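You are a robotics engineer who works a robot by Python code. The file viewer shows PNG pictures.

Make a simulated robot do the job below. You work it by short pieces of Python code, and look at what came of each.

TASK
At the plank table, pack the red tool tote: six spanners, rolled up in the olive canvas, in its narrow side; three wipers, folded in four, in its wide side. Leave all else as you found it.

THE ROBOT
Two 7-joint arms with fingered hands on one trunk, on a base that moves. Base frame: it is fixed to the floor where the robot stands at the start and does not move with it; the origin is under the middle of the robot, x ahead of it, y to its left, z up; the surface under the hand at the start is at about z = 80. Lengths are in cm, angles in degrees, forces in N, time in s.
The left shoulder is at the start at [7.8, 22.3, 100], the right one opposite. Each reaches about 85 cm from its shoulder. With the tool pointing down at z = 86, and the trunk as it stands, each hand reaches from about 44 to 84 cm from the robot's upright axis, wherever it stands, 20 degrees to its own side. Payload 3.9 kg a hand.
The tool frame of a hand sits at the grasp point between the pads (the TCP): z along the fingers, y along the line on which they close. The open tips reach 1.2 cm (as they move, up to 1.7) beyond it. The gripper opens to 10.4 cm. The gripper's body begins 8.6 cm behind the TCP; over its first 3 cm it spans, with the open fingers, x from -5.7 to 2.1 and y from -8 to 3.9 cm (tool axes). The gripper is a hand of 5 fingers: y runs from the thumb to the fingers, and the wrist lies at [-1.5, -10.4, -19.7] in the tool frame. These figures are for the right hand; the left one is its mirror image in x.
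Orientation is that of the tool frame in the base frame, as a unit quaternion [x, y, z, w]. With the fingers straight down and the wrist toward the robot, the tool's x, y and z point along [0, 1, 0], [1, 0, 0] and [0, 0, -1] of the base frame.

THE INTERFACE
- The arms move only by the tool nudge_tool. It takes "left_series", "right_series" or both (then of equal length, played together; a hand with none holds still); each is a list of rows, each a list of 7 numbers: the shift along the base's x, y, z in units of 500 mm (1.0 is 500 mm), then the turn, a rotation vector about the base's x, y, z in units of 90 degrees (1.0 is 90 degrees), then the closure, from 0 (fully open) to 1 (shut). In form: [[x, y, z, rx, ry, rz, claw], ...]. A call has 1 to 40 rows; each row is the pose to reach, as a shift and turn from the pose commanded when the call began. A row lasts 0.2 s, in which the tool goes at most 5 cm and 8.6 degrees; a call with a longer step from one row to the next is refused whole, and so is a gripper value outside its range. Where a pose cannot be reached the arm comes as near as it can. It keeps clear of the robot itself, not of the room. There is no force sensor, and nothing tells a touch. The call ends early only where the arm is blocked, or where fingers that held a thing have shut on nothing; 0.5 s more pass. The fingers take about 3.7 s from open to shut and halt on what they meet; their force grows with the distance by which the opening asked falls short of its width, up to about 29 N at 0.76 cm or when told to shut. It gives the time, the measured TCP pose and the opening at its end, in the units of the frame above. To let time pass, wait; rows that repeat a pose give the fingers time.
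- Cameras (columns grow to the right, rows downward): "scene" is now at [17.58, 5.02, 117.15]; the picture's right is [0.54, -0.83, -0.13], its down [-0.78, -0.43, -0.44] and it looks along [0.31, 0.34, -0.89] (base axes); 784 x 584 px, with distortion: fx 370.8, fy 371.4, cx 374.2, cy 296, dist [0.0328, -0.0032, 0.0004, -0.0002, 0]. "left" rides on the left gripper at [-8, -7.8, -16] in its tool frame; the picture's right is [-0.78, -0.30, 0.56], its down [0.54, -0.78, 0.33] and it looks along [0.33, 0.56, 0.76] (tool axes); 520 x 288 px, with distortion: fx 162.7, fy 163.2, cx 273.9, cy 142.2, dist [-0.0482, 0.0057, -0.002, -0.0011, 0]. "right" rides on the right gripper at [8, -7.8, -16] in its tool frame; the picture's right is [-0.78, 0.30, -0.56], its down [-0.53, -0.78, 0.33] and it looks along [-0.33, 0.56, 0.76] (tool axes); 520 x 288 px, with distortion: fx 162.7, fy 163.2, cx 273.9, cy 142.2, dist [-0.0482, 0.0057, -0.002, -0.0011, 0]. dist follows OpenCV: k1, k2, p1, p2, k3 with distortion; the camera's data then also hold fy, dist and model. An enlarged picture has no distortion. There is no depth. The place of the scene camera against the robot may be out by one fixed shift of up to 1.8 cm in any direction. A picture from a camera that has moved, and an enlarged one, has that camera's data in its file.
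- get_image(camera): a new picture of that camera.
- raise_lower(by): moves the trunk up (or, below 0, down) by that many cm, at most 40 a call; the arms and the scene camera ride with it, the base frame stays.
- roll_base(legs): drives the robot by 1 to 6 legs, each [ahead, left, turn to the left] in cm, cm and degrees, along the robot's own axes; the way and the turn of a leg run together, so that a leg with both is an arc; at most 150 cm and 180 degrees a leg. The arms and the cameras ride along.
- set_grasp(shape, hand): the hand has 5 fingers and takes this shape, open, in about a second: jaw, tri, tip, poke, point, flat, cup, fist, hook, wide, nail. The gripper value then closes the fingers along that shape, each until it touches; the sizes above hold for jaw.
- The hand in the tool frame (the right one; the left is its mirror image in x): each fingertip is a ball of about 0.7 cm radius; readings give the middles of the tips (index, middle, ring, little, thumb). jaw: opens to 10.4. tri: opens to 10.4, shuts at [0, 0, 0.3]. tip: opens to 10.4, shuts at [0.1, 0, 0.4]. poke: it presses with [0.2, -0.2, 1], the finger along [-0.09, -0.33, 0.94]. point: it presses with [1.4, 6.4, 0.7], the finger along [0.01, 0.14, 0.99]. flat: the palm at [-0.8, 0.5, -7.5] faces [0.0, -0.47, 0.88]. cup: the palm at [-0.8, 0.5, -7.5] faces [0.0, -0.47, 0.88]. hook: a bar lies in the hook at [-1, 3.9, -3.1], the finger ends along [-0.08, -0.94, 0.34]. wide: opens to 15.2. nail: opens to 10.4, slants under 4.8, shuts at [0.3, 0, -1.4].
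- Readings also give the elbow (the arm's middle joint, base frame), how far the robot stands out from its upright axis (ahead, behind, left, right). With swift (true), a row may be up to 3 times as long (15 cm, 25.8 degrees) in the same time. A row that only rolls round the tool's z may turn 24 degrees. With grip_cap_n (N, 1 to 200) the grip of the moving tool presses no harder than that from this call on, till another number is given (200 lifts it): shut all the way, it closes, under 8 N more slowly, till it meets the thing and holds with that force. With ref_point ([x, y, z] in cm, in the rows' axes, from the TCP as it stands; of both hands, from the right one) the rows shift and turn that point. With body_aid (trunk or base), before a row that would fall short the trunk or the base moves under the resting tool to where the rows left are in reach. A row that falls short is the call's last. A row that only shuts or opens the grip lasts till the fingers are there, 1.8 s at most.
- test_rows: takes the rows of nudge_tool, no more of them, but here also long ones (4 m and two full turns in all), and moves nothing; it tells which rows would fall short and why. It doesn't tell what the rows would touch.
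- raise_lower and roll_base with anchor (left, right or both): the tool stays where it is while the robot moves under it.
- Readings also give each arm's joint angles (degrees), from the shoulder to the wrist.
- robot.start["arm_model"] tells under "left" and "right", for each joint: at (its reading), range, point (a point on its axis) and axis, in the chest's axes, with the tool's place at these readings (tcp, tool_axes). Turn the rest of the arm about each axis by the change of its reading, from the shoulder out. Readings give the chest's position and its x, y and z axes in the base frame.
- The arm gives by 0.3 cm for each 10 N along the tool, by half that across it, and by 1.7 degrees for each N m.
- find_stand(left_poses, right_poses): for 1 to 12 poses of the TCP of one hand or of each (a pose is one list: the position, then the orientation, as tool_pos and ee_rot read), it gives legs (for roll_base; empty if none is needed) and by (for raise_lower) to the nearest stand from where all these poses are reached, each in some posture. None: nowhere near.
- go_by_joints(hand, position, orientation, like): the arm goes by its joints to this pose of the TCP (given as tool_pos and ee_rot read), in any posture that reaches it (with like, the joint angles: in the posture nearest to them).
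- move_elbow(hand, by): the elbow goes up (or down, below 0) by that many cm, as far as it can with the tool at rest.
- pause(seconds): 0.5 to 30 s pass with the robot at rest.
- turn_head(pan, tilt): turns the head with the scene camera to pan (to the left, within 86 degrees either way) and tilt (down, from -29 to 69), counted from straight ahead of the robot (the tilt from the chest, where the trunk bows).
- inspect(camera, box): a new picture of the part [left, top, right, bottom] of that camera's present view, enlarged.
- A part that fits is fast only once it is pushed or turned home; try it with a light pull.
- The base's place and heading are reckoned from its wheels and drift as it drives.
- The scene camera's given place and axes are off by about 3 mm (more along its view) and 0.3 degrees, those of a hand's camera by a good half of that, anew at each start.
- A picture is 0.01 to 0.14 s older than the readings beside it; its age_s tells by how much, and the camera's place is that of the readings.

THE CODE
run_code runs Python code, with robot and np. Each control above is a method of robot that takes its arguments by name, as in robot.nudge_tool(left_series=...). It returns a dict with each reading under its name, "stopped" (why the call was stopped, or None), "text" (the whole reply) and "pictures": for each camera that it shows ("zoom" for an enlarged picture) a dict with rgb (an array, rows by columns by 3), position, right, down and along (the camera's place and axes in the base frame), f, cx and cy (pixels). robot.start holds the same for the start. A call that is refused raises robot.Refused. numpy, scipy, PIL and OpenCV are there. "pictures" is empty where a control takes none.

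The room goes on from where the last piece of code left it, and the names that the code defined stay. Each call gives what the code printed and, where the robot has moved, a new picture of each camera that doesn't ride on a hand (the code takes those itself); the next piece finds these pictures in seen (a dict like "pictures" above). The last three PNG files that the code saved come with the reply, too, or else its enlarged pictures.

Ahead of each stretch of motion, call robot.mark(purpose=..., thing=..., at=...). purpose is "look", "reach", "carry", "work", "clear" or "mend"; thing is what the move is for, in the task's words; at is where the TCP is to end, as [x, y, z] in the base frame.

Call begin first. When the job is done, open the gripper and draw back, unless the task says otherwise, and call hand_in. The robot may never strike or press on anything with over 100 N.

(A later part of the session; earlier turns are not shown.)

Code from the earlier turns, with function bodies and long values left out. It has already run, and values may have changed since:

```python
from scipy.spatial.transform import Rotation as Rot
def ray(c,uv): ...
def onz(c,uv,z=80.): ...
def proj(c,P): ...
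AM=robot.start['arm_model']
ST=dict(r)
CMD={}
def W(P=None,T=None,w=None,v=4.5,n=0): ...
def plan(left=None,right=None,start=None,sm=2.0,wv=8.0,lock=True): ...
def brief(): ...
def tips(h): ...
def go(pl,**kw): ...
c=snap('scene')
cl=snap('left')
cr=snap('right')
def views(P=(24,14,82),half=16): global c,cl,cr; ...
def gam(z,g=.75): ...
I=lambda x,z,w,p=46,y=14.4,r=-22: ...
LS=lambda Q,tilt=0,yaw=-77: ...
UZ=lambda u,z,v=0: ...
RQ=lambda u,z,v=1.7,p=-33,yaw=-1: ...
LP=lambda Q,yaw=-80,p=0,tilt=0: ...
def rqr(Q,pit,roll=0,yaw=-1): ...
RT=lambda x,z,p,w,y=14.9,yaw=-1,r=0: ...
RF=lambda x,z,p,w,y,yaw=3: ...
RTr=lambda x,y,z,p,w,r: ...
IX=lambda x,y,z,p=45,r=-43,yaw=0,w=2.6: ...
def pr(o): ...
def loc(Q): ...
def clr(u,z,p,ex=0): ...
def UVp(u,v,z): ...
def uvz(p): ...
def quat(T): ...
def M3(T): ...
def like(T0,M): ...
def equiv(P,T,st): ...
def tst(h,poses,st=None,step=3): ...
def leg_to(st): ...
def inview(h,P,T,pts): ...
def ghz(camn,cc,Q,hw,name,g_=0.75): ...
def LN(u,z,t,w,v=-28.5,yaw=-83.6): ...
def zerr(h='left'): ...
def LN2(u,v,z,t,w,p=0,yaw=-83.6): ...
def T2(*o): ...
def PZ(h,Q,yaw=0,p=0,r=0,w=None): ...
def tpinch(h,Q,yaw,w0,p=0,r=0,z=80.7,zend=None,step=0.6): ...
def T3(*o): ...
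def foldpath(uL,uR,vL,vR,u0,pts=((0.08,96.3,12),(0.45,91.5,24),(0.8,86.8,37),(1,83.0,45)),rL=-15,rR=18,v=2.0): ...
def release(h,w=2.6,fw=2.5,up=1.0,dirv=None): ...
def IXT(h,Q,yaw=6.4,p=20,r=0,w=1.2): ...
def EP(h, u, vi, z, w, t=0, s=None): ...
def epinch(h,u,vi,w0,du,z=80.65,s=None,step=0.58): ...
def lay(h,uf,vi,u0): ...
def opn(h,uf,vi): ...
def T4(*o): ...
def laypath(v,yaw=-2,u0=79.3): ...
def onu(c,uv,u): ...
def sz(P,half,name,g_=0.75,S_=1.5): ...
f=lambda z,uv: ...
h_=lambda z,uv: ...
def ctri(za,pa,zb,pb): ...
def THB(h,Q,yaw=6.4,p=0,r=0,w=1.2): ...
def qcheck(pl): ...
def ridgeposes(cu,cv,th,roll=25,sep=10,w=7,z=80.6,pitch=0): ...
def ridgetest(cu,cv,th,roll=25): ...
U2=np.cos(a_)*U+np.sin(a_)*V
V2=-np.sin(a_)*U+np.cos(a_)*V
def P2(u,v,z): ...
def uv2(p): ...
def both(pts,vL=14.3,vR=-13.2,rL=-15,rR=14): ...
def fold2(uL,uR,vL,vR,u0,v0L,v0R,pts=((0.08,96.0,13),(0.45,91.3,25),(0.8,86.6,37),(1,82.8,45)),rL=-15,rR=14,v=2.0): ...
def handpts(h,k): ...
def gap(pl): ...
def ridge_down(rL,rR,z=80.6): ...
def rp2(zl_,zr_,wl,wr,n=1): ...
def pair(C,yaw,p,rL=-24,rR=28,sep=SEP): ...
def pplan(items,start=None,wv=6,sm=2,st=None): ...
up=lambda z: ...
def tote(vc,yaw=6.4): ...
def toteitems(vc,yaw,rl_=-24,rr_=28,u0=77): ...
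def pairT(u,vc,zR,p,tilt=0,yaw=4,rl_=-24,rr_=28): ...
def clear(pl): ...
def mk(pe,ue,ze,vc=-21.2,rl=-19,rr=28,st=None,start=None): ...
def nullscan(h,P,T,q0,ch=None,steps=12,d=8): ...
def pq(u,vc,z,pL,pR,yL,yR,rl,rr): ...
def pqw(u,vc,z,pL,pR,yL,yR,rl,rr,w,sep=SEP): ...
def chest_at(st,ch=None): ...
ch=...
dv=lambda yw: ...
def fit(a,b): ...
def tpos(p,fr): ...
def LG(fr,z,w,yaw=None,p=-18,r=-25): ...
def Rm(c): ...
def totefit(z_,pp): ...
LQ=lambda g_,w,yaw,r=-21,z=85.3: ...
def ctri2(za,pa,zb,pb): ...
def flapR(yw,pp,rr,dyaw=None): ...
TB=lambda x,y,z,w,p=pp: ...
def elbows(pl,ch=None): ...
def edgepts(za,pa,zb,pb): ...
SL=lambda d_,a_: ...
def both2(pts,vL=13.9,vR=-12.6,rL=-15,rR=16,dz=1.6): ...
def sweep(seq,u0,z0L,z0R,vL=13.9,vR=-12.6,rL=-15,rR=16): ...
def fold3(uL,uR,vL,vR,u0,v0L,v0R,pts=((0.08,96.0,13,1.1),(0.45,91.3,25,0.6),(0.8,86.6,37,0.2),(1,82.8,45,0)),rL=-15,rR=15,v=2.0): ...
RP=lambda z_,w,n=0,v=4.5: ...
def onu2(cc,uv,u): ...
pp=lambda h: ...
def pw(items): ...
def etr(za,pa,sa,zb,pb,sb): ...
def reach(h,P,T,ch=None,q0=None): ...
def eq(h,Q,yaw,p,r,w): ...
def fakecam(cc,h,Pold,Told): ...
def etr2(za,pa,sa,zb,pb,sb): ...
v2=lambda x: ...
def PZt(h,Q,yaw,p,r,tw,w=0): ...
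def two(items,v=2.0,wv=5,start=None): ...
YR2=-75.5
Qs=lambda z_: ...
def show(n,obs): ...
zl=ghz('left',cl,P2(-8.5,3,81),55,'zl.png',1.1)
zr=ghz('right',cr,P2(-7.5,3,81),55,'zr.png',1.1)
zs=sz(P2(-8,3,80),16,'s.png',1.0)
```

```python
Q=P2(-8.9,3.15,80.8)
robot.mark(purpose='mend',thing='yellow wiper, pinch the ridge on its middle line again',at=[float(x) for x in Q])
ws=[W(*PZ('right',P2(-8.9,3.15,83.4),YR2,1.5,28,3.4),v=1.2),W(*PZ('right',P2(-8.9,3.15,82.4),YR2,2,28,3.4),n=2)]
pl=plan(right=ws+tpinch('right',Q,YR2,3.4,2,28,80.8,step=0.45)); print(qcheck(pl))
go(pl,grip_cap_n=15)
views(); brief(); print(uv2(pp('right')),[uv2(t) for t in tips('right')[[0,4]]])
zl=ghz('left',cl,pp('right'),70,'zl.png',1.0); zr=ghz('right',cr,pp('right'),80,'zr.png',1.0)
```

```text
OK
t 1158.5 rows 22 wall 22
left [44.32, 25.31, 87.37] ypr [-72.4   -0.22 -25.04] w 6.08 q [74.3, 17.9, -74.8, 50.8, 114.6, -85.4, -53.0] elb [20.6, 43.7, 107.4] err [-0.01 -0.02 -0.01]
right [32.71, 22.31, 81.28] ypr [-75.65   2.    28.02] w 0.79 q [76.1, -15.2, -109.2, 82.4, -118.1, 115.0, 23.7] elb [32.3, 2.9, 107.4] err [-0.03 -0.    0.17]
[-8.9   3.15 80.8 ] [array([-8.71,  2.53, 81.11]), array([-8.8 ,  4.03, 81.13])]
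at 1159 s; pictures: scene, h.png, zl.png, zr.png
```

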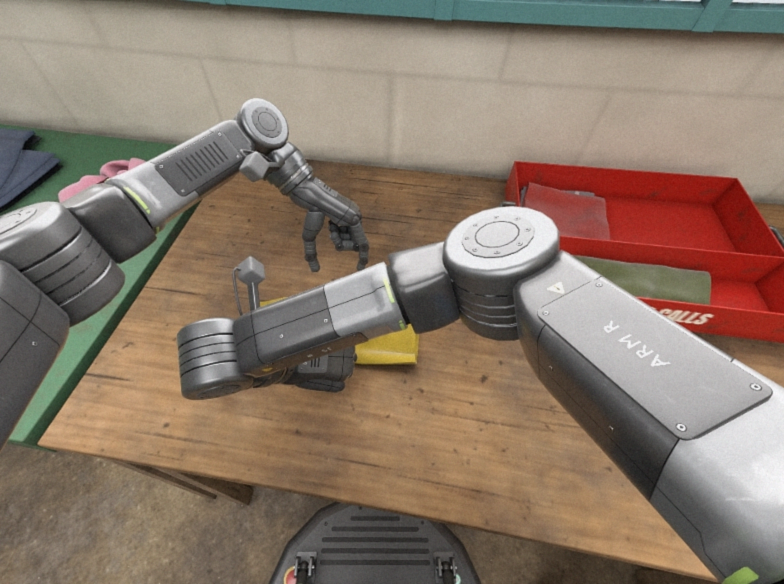

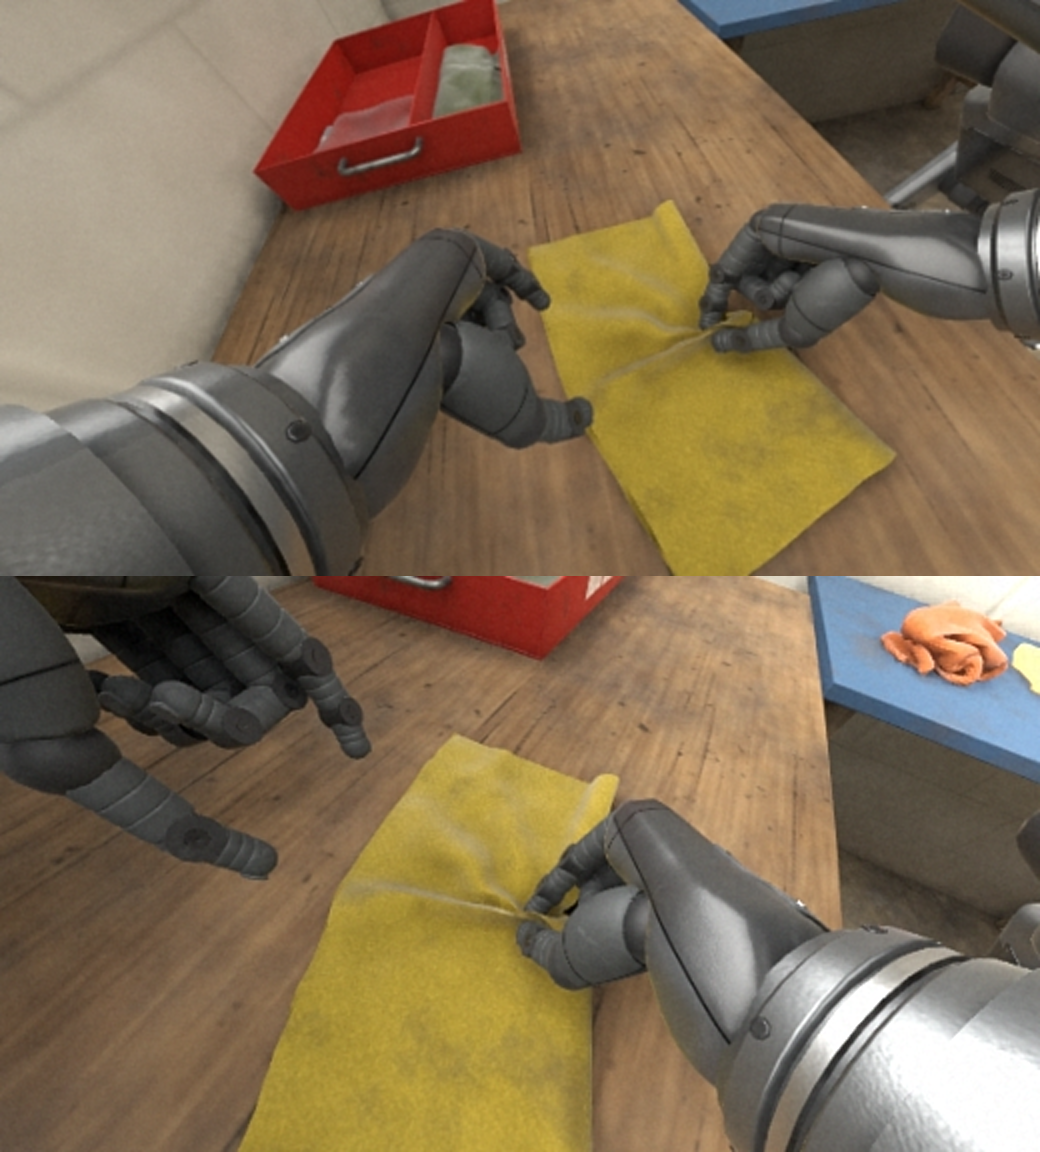

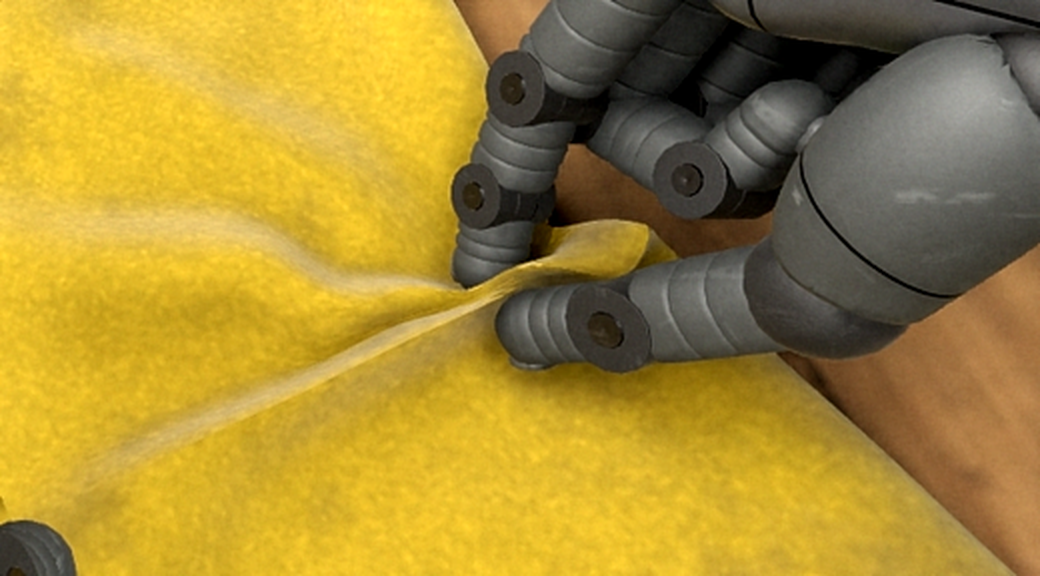

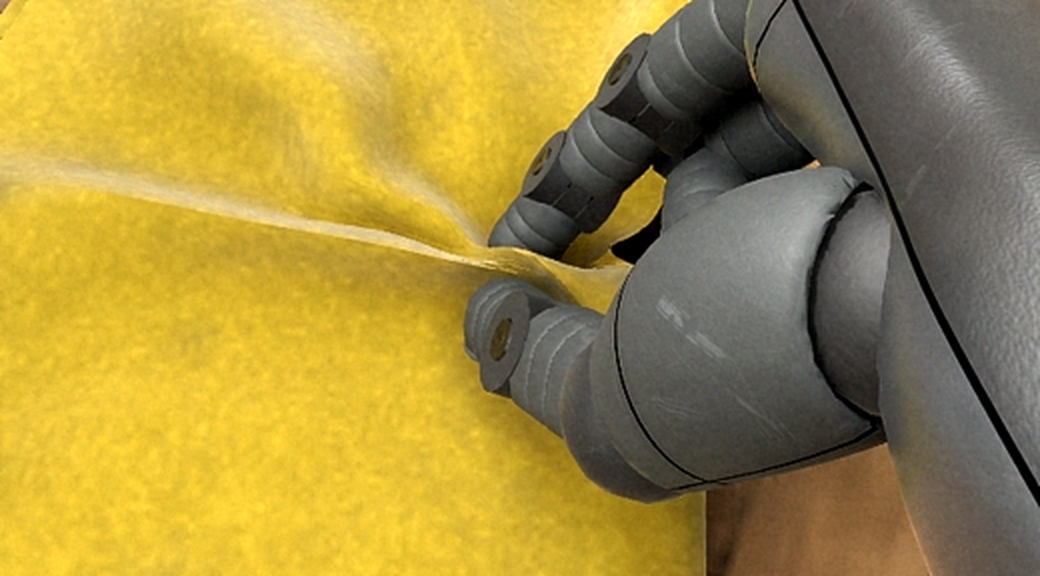

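```python
robot.mark(purpose='work',thing='yellow wiper, raise the middle line for the second fold',at=[float(x) for x in P2(-8.6,3.15,85.6)])
pl=plan(right=[W(*PZ('right',P2(-8.6,3.15,85.6),YR2,0.5,28,0),v=0.8)]); print(qcheck(pl))
go(pl)
views(); brief(); print(uv2(pp('right')),[uv2(t) for t in tips('right')[[0,4]]])
zl=ghz('left',cl,P2(-4,3,83),130,'zl.png',1.0); zr=ghz('right',cr,P2(-3,3,83),130,'zr.png',1.0)
```

```text
OK
t 1160.7 rows 9 wall 10
left [44.33, 25.32, 87.37] ypr [-72.4   -0.22 -25.04] w 6.08 q [74.3, 18.0, -74.8, 50.9, 114.5, -85.4, -53.0] elb [20.6, 43.7, 107.4] err [ 0.   -0.01 -0.01]
right [33.07, 22.38, 85.96] ypr [-75.73   0.26  27.8 ] w 0.65 q [84.8, -16.4, -109.0, 84.9, -108.6, 115.7, 24.5] elb [33.0, 3.69, 112.1] err [ 0.04 -0.02  0.05]
[-8.6   3.15 85.6 ] [array([-8.41,  2.35, 85.81]), array([-8.55,  3.87, 85.81])]
at 1161 s; pictures: scene, h.png, zl.png, zr.png
```

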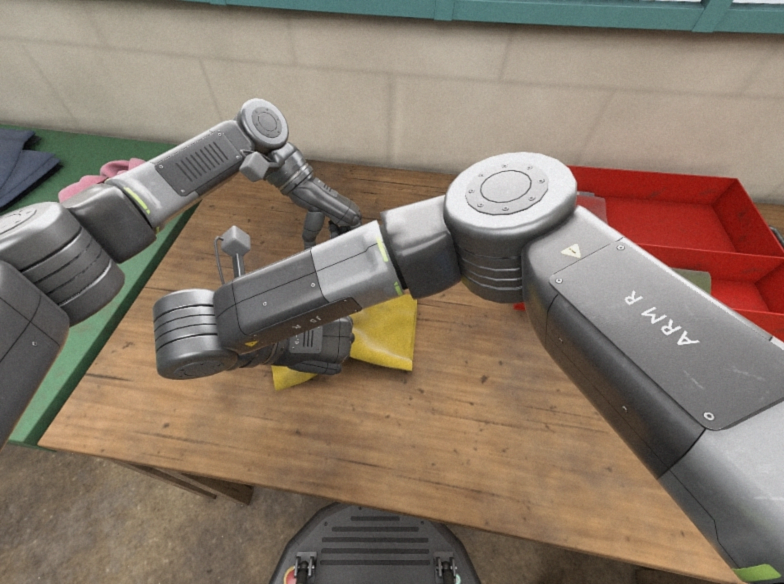

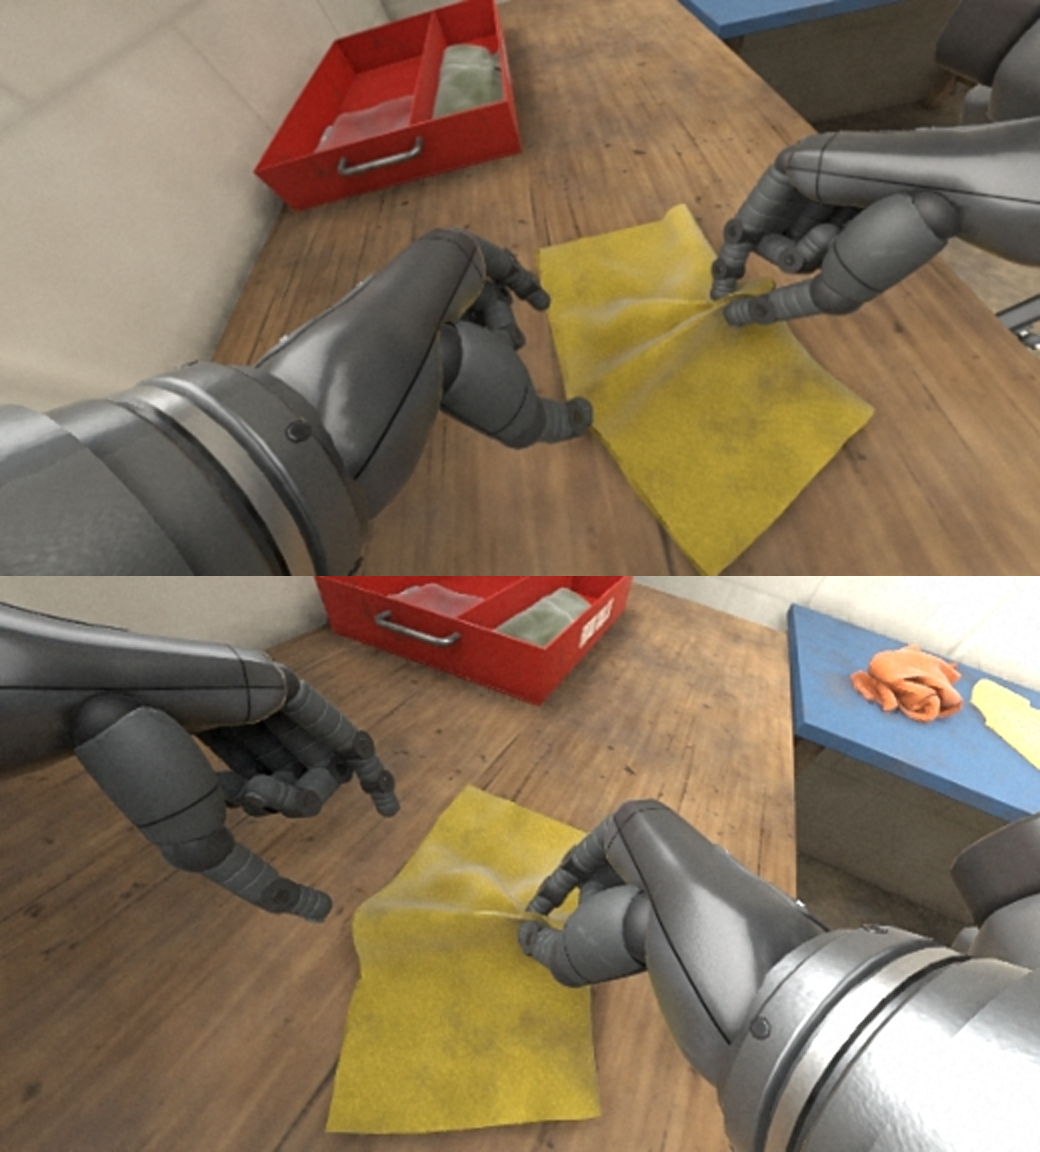

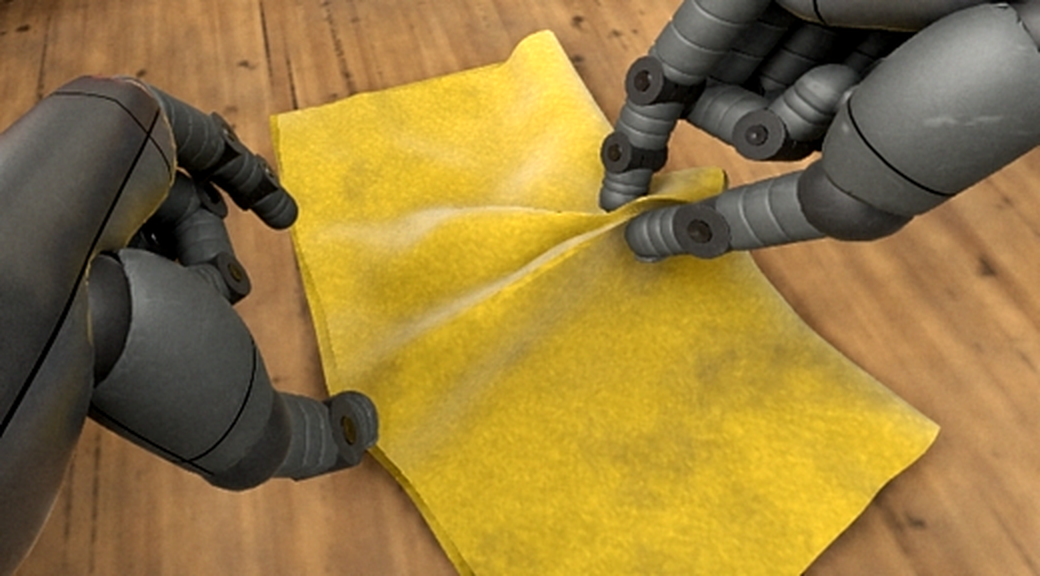

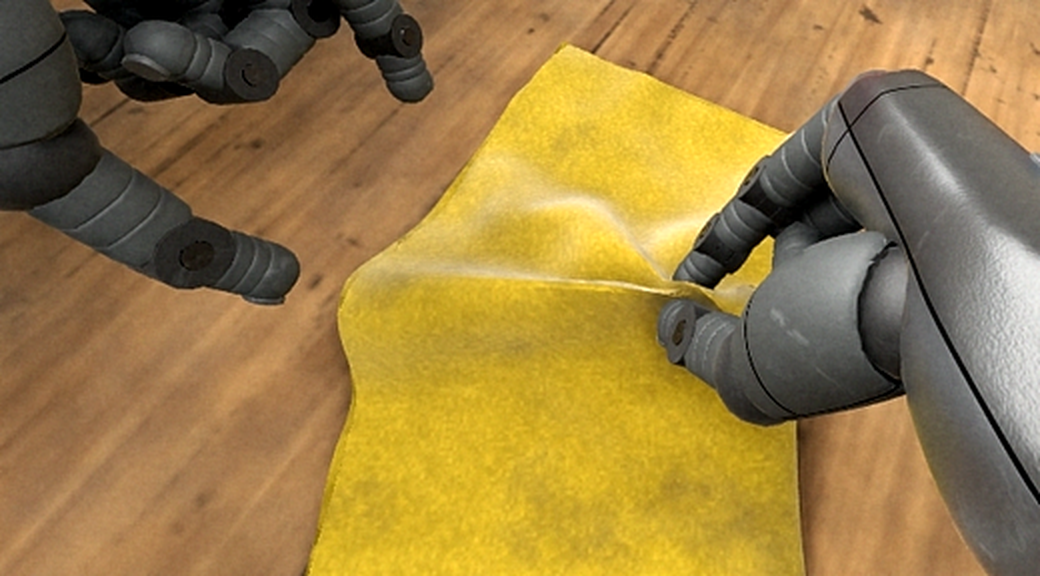

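```python
print('crest'); etr2(zl,[(590,238),(520,272),(440,318),(380,350),(328,375)],2,zr,[(670,293),(600,285),(520,278),(430,274),(350,275)],2)
print('far edge'); etr2(zl,[(273,117),(283,180),(297,245),(310,300),(320,345),(328,385),(385,450),(415,490),(465,570)],2,zr,[(565,45),(520,92),(490,135),(455,180),(420,222),(380,252),(347,280),(338,315),(350,370),(350,410),(330,480),(312,570)],2)
print('2nd ridge'); etr2(zl,[(560,210),(490,205),(430,212),(350,235)],2,zr,[(670,275),(630,235),(595,203),(550,202),(500,175),(480,160)],2)
NL=show('NL',[h_(cl,(875,411)),h_(cr,(601,540))]); FL=show('FL',[h_(cl,(712,580)),h_(cr,(328,555))]); FR=show('FR',[h_(zl,(272,116)),h_(zr,(566,44))])
NR=show('NR',[h_(cl,(686,204)),(c,(412,370))])
for n,cc,uv in [('NL',cl,(875,411)),('NLr',cr,(601,540)),('FLr',cr,(328,555)),('FR',cl,(540,249)),('NR',cl,(686,204))]: print(n,uv2(onz(cc,np.array(uv)/2,80.1)))
```

```text
crest
(590, 238) [-6.02  4.09 87.16] 0.0 [605. 286.]
(520, 272) [-4.09  3.83 85.58] 0.0 [552. 281.]
(440, 318) [-1.25  3.97 84.22] 0.0 [474. 276.]
(380, 350) [ 1.    3.81 82.44] 0.0 [427. 274.]
(328, 375) [ 3.24  3.25 79.67] 0.0 [400. 274.]
far edge
(273, 117) [  1.8  -10.02  80.71] 0.02 [562.  48.]
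(283, 180) [ 2.38 -5.88 80.97] 0.01 [515. 100.]
(297, 245) [ 2.73 -2.43 80.74] 0.01 [474. 156.]
(310, 300) [ 2.95  0.4  80.95] 0.01 [435. 204.]
(320, 345) [ 3.1   2.6  81.67] 0.01 [398. 239.]
(328, 385) [ 3.25  4.4  82.48] 0.0 [359. 270.]
(385, 450) [ 2.06  7.1  82.44] 0.0 [346. 351.]
(415, 490) [ 1.53  8.43 81.29] 0.01 [350. 403.]
(465, 570) [ 0.87 11.06 80.77] 0.02 [327. 494.]
2nd ridge
(560, 210) [-7.16  1.49 83.86] 0.0 [663. 268.]
(490, 205) [-3.25  2.7  88.78] 0.0 [529. 191.]
(430, 212) [-1.6   2.14 88.53] 0.0 [485. 164.]
(350, 235) [ 0.55 -0.56 83.58] 0.0 [489. 167.]
NL [-15.82  11.8   79.98] [0.08 0.08]
FL [-1.18 16.36 80.89] [0.07 0.07]
FR [  1.82 -10.47  80.46] [0.09 0.09]
NR [-12.99  -8.8   81.51] [0. 0.]
NL [-15.73  11.87  80.1 ]
NLr [-15.79  11.71  80.1 ]
FLr [-0.92 16.48 80.1 ]
FR [  1.51 -10.58  80.1 ]
NR [-13.9   -9.95  80.1 ]
at 1161 s; pictures: none, as the robot has not moved
```

```python
QL=P2(0.0,3.6,81.3)
robot.mark(purpose='reach',thing='yellow wiper, the ridge near its open edge',at=[float(x) for x in QL])
ws=[W(*PZ('left',P2(0.2,3.7,84.6),-72,0,-25,3.8),v=1.6)]
pl=plan(left=ws+tpinch('left',QL,-72,3.8,0,-25,81.3,step=0.45)); print(qcheck(pl), gap({'left':pl['left'],'right':[CMD['right']]*len(pl['left'])})[-3:])
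go(pl,grip_cap_n=15)
views(); brief(); print(uv2(pp('left')),[uv2(t) for t in tips('left')[[0,4]]])
zl=ghz('left',cl,P2(-3,3,83),110,'zl.png',1.0); zr=ghz('right',cr,P2(-2,3,83),110,'zr.png',1.0)
```

```text
OK [3.5, 3.5, 3.5]
t 1166.5 rows 20 wall 19
left [41.45, 25.34, 81.66] ypr [-71.92  -0.21 -25.18] w 0.93 q [67.4, 21.5, -74.8, 56.7, 111.9, -80.2, -53.9] elb [18.3, 45.0, 104.1] err [-0.   -0.01  0.04]
right [33.04, 22.4, 85.9] ypr [-75.73   0.26  27.8 ] w 0.65 q [84.8, -16.4, -109.1, 84.8, -108.6, 115.7, 24.5] elb [32.9, 3.8, 112.1] err [ 0.01 -0.   -0.01]
[ 0.   3.6 81.3] [array([ 0.01,  2.78, 81.4 ]), array([-0.02,  4.36, 81.6 ])]
at 1167 s; pictures: scene, h.png, zl.png, zr.png
```

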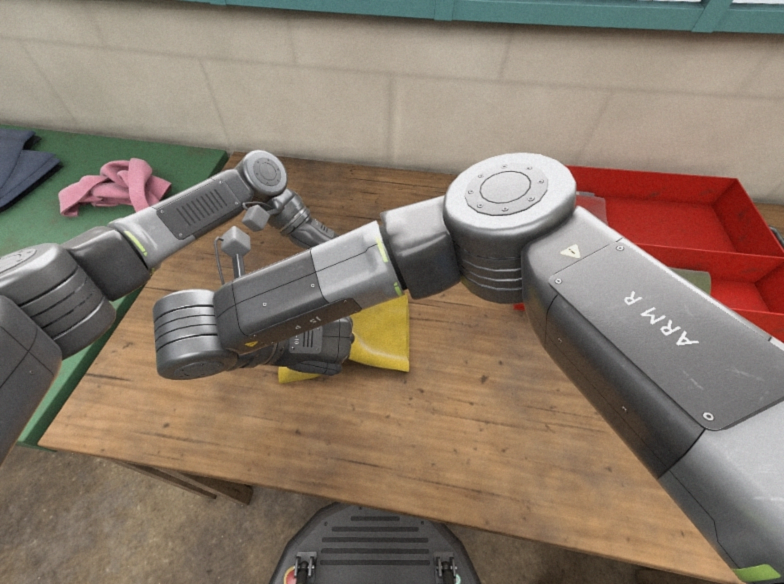

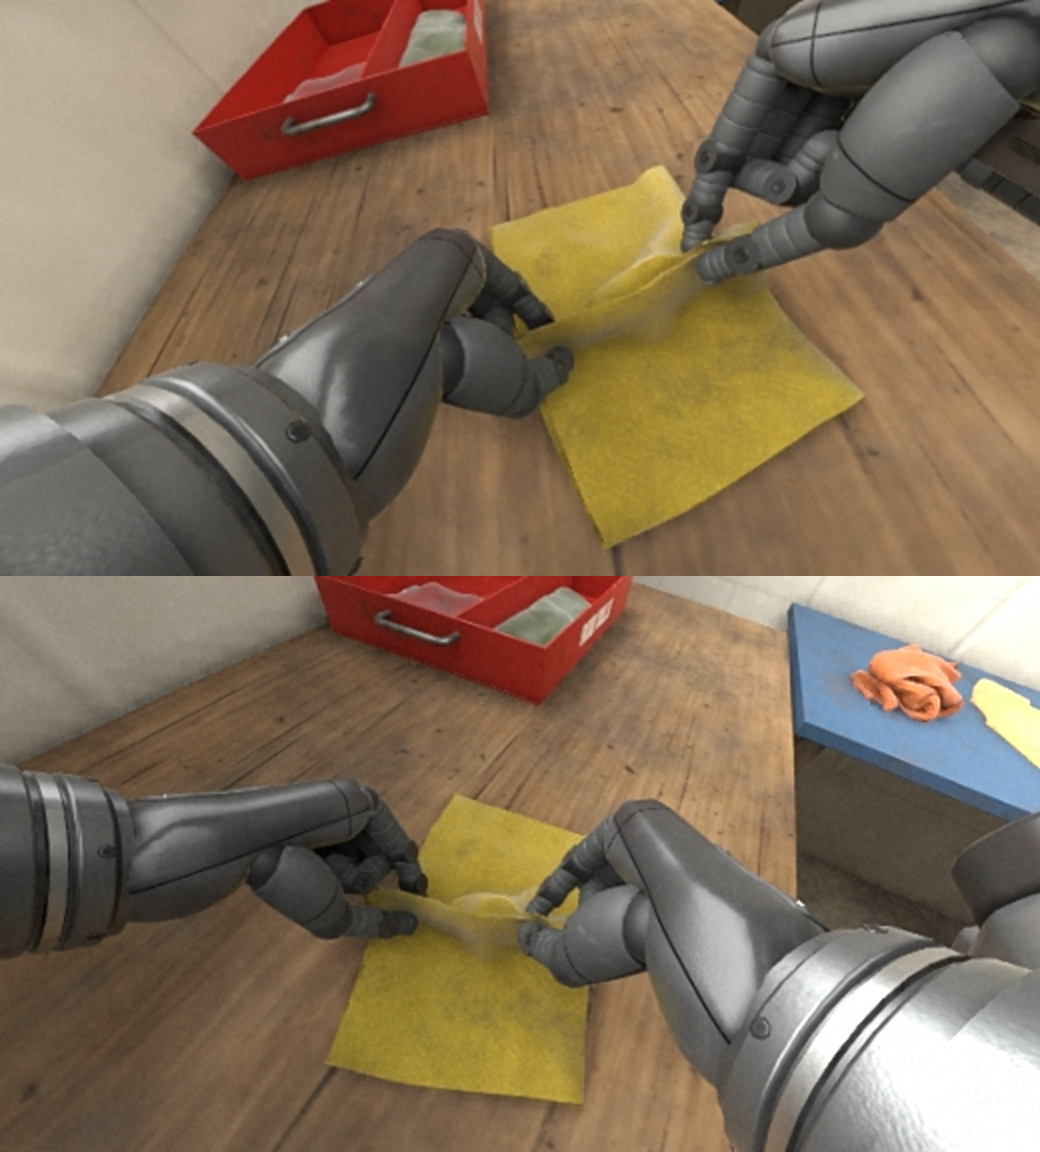

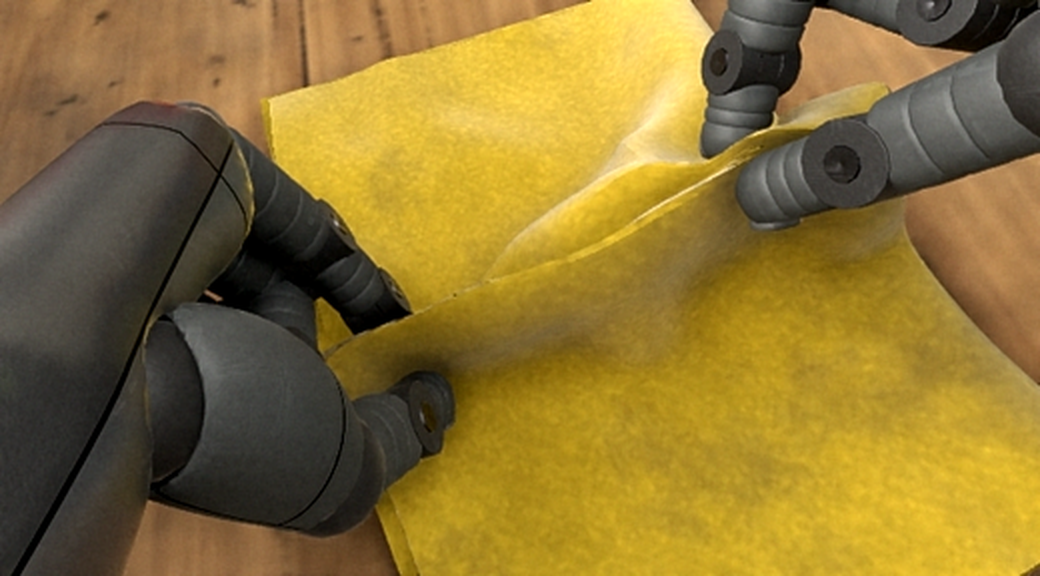

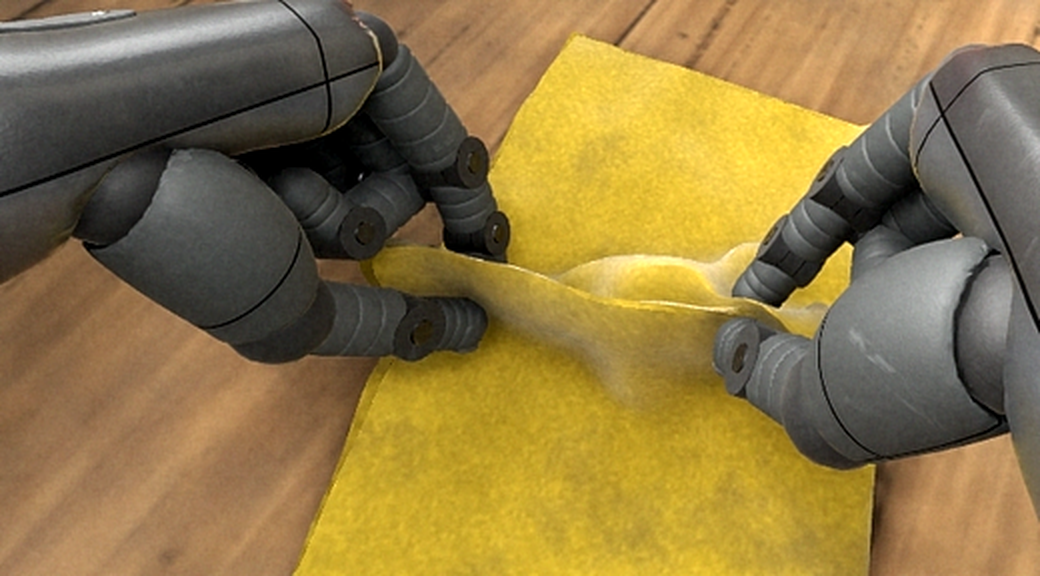

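```python
print('crest'); etr2(zl,[(760,135),(700,183),(640,222),(560,265),(480,285),(410,315),(335,350)],2,zr,[(780,325),(740,311),(660,301),(600,297),(550,277),(500,262),(440,248),(380,246),(362,262)],2)
NL=show('NL',[h_(cl,(864,396)),h_(cr,(583,527))]); FL=show('FL',[h_(cl,(607,548)),h_(cr,(328,487))]); FR=show('FR',[h_(zl,(262,100)),h_(zr,(577,34))])
NR=show('NR',[h_(cl,(664,166)),(c,(409,371))])
robot.mark(purpose='work',thing='yellow wiper, level the second fold line',at=[float(x) for x in P2(0.4,3.4,84.2)])
pl=plan(left=[W(*PZ('left',P2(0.4,3.4,84.2),-73,0,-24,0),v=1.0)]); print(qcheck(pl))
go(pl)
views(); brief()
zl=ghz('left',cl,P2(-4,3,84),130,'zl.png',1.0); zr=ghz('right',cr,P2(-2,3,84),120,'zr.png',1.0)
```

```text
crest
(760, 135) [-8.22  3.56 86.86] 0.0 [743. 312.]
(700, 183) [-8.58  1.85 82.8 ] 0.0 [759. 318.]
(640, 222) [-8.33 -0.07 78.3 ] 0.0 [754. 316.]
(560, 265) [-6.06 -1.1  75.22] 0.0 [702. 306.]
(480, 285) [-2.27  2.63 82.82] 0.0 [555. 279.]
(410, 315) [-0.33  2.12 81.51] 0.0 [511. 265.]
(335, 350) [ 2.07  1.7  80.13] 0.0 [458. 252.]
NL [-14.6   11.42  79.99] [0.06 0.06]
FL [ 0.62 13.55 80.8 ] [0.05 0.05]
FR [ 2.44 -9.09 80.15] [0.09 0.09]
NR [-12.92  -8.4   80.98] [0.03 0.03]
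OK
t 1167.8 rows 5 wall 6
left [41.93, 25.3, 84.51] ypr [-72.99   0.21 -24.02] w 0.93 q [69.7, 22.1, -73.9, 59.3, 111.4, -81.8, -51.6] elb [18.6, 45.5, 105.4] err [ 0.04  0.03 -0.01]
right [33.05, 22.4, 85.91] ypr [-75.73   0.26  27.8 ] w 0.65 q [84.8, -16.4, -109.1, 84.8, -108.6, 115.7, 24.5] elb [32.9, 3.8, 112.1] err [ 0.02 -0.    0.  ]
at 1168 s; pictures: scene, h.png, zl.png, zr.png
```

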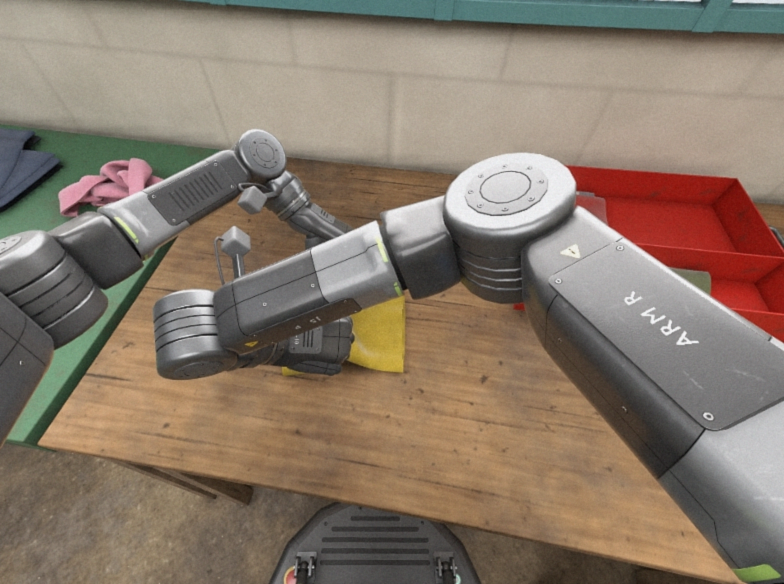

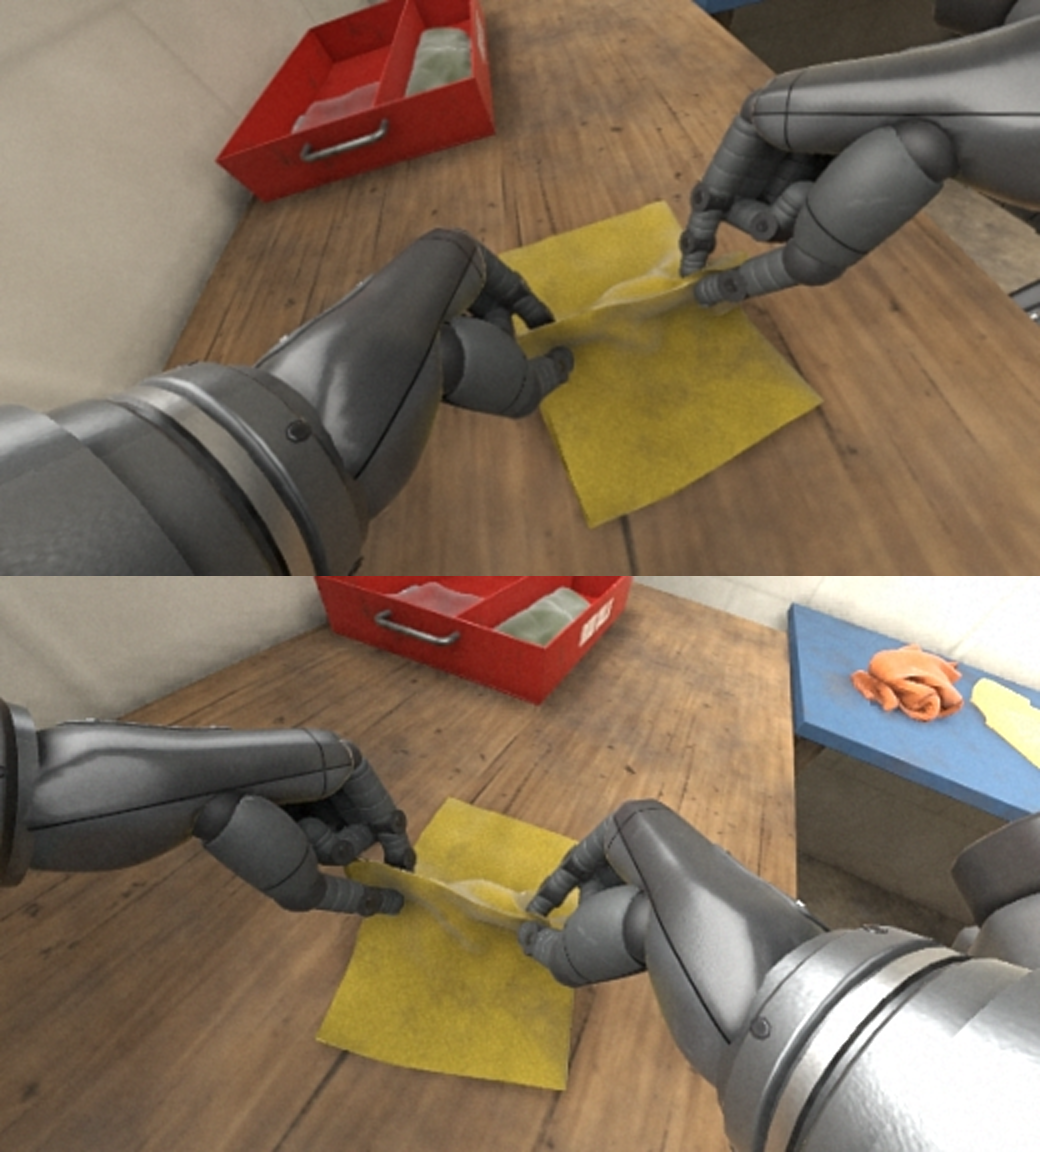

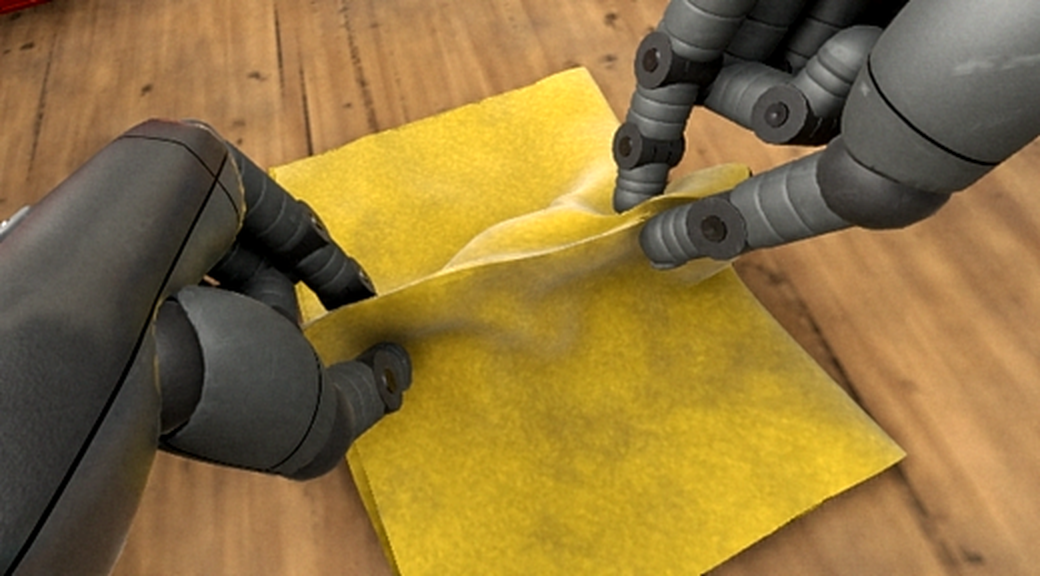

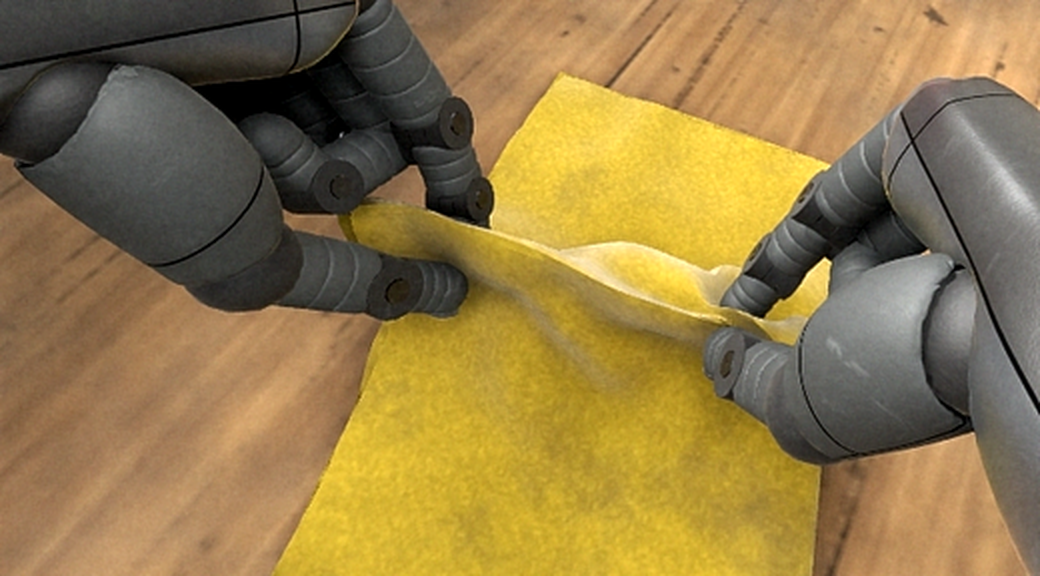

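```python
print(ST['t'],ST['left_grip_width'],ST['right_grip_width'])
NL=show('NL',[h_(cl,(823,403)),h_(cr,(566,514))]); FL=show('FL',[h_(cl,(591,528)),h_(cr,(316,463))]); FR=show('FR',[h_(zl,(271,170)),h_(zr,(560,72))])
NR=show('NR',[h_(cl,(665,201)),(c,(404,372))])
for n,P_,h in [('NL',NL,'right'),('NR',NR,'right'),('FL',FL,'left'),('FR',FR,'left')]:
    d=P_-pp(h); print(n,np.round([d@U2,d@V2,d[2]],2),round(np.linalg.norm(d),2))
zl2=ghz('left',cl,P2(-5,2.5,85.5),55,'zl.png',1.0); zr2=ghz('right',cr,P2(-4.5,2.5,85.5),55,'zr.png',1.0)
zs=sz(P2(-8,1,82),14,'s.png',1.0)
```

```text
1167.8 0.93 0.65
NL [-13.39  11.06  79.95] [0.09 0.09]
FL [ 2.02 12.66 80.78] [0.05 0.05]
FR [ 2.77 -7.88 80.91] [0.13 0.13]
NR [-12.74  -7.66  80.12] [0.02 0.02]
NL [-4.79  7.91 -5.65] 10.83
NR [ -4.14 -10.81  -5.48] 12.8
FL [ 1.62  9.26 -3.42] 10.0
FR [  2.37 -11.28  -3.29] 11.98
at 1168 s; pictures: zl.png, zr.png, s.png
```

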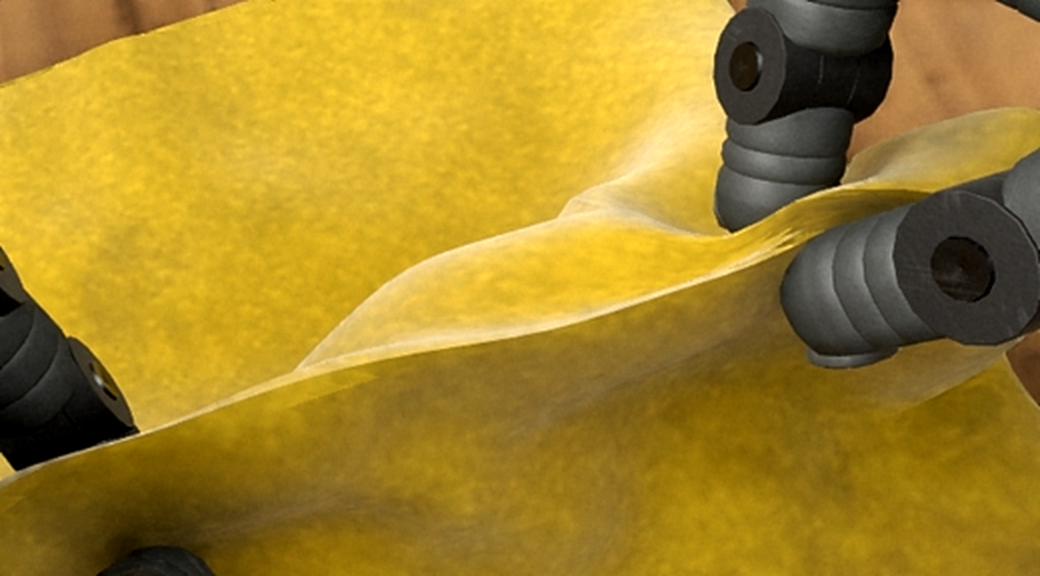

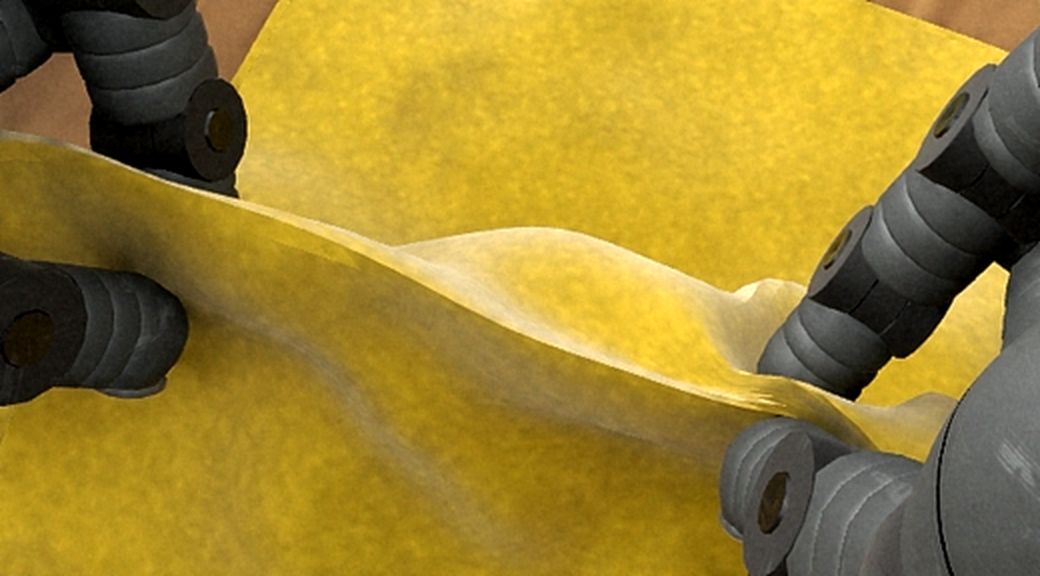

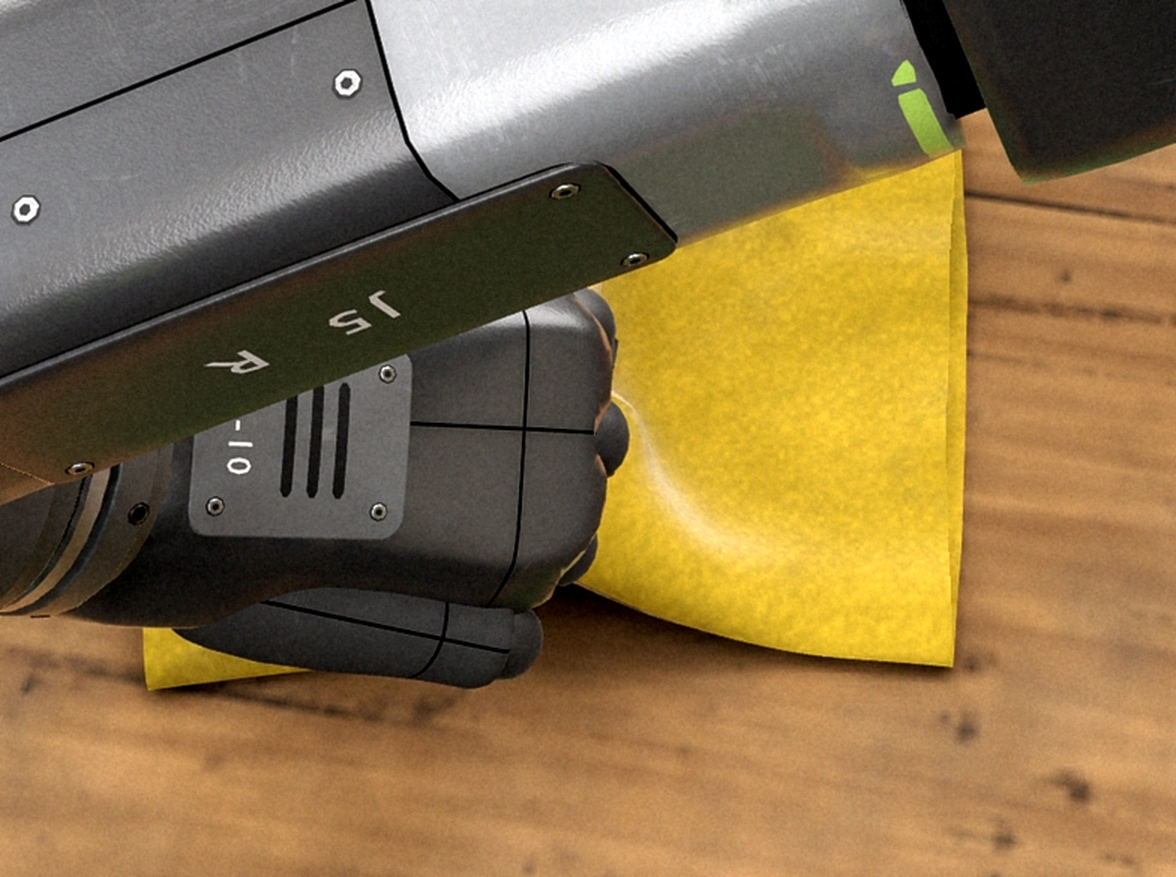

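```python
SEP=9.2
def py(u,vc,z,pL,pR,yL,yR,rl,rr,du=0,dz=0,w=0,sep=SEP,ya=6.4):
    a=np.radians(ya); lf=np.array([-np.sin(a),np.cos(a),0]); fw=np.array([np.cos(a),np.sin(a),0]); C=UVp(u,vc,z)
    s=np.sqrt(sep**2-du**2-dz**2); d=lf*s/2+fw*du/2+up(dz/2)
    return PZ('left',C+d,yL,pL,rl,w),PZ('right',C-d,yR,pR,rr,w)
l_,r_=py(76,-38,84.4,-12,-21,1,-10,-20.5,30,du=-1.6)
def pose7(k): return [float(x) for x in k[0]]+[float(x) for x in Rot.from_matrix(M3(k[1])).as_quat()]
t=robot.find_stand(left_poses=[pose7(l_)],right_poses=[pose7(r_)]); print(t['text'][:400])
```

```text
legs: None
by: None
at 1168 s; pictures: scene
```

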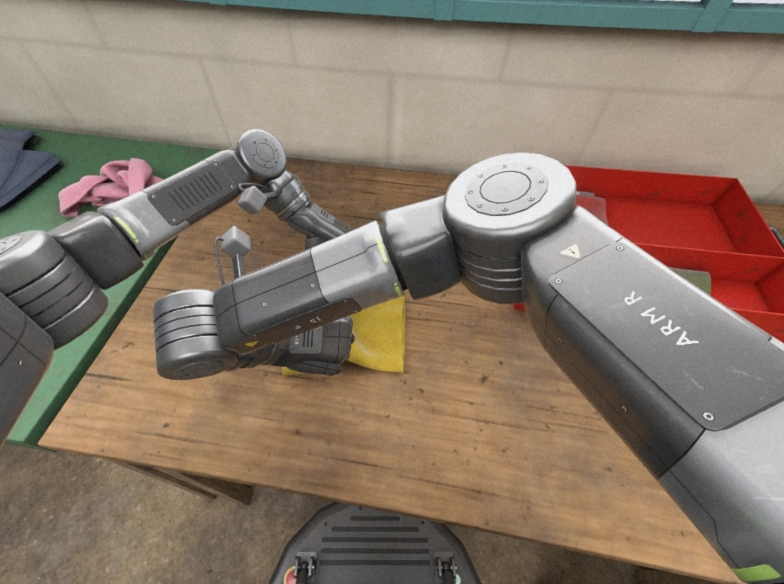

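```python
print(ch)
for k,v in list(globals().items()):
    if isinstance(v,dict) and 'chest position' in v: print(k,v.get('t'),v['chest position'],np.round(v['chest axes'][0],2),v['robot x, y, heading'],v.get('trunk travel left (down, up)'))
q0={'left':np.array([60,20,-60,40,60,-30,-20.]),'right':np.array([60,-20,60,40,-60,30,20.])}
print(AM['left']['range'],AM['right']['range'])
print(robot.start['left_joint angles'],robot.start['right_joint angles'])
```

```text
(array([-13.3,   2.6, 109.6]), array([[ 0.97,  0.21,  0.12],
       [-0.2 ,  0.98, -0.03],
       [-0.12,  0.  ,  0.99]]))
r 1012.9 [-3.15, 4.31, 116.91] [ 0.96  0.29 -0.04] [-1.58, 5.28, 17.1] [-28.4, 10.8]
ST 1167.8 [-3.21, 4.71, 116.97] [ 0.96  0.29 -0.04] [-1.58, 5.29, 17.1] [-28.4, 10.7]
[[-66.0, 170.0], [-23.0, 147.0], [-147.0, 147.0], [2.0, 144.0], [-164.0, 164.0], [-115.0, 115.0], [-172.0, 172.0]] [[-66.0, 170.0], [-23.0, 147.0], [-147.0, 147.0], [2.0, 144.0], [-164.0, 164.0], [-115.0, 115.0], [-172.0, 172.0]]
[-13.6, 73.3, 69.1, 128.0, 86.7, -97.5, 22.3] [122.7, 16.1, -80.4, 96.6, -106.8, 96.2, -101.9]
at 1168 s; pictures: none, as the robot has not moved
```

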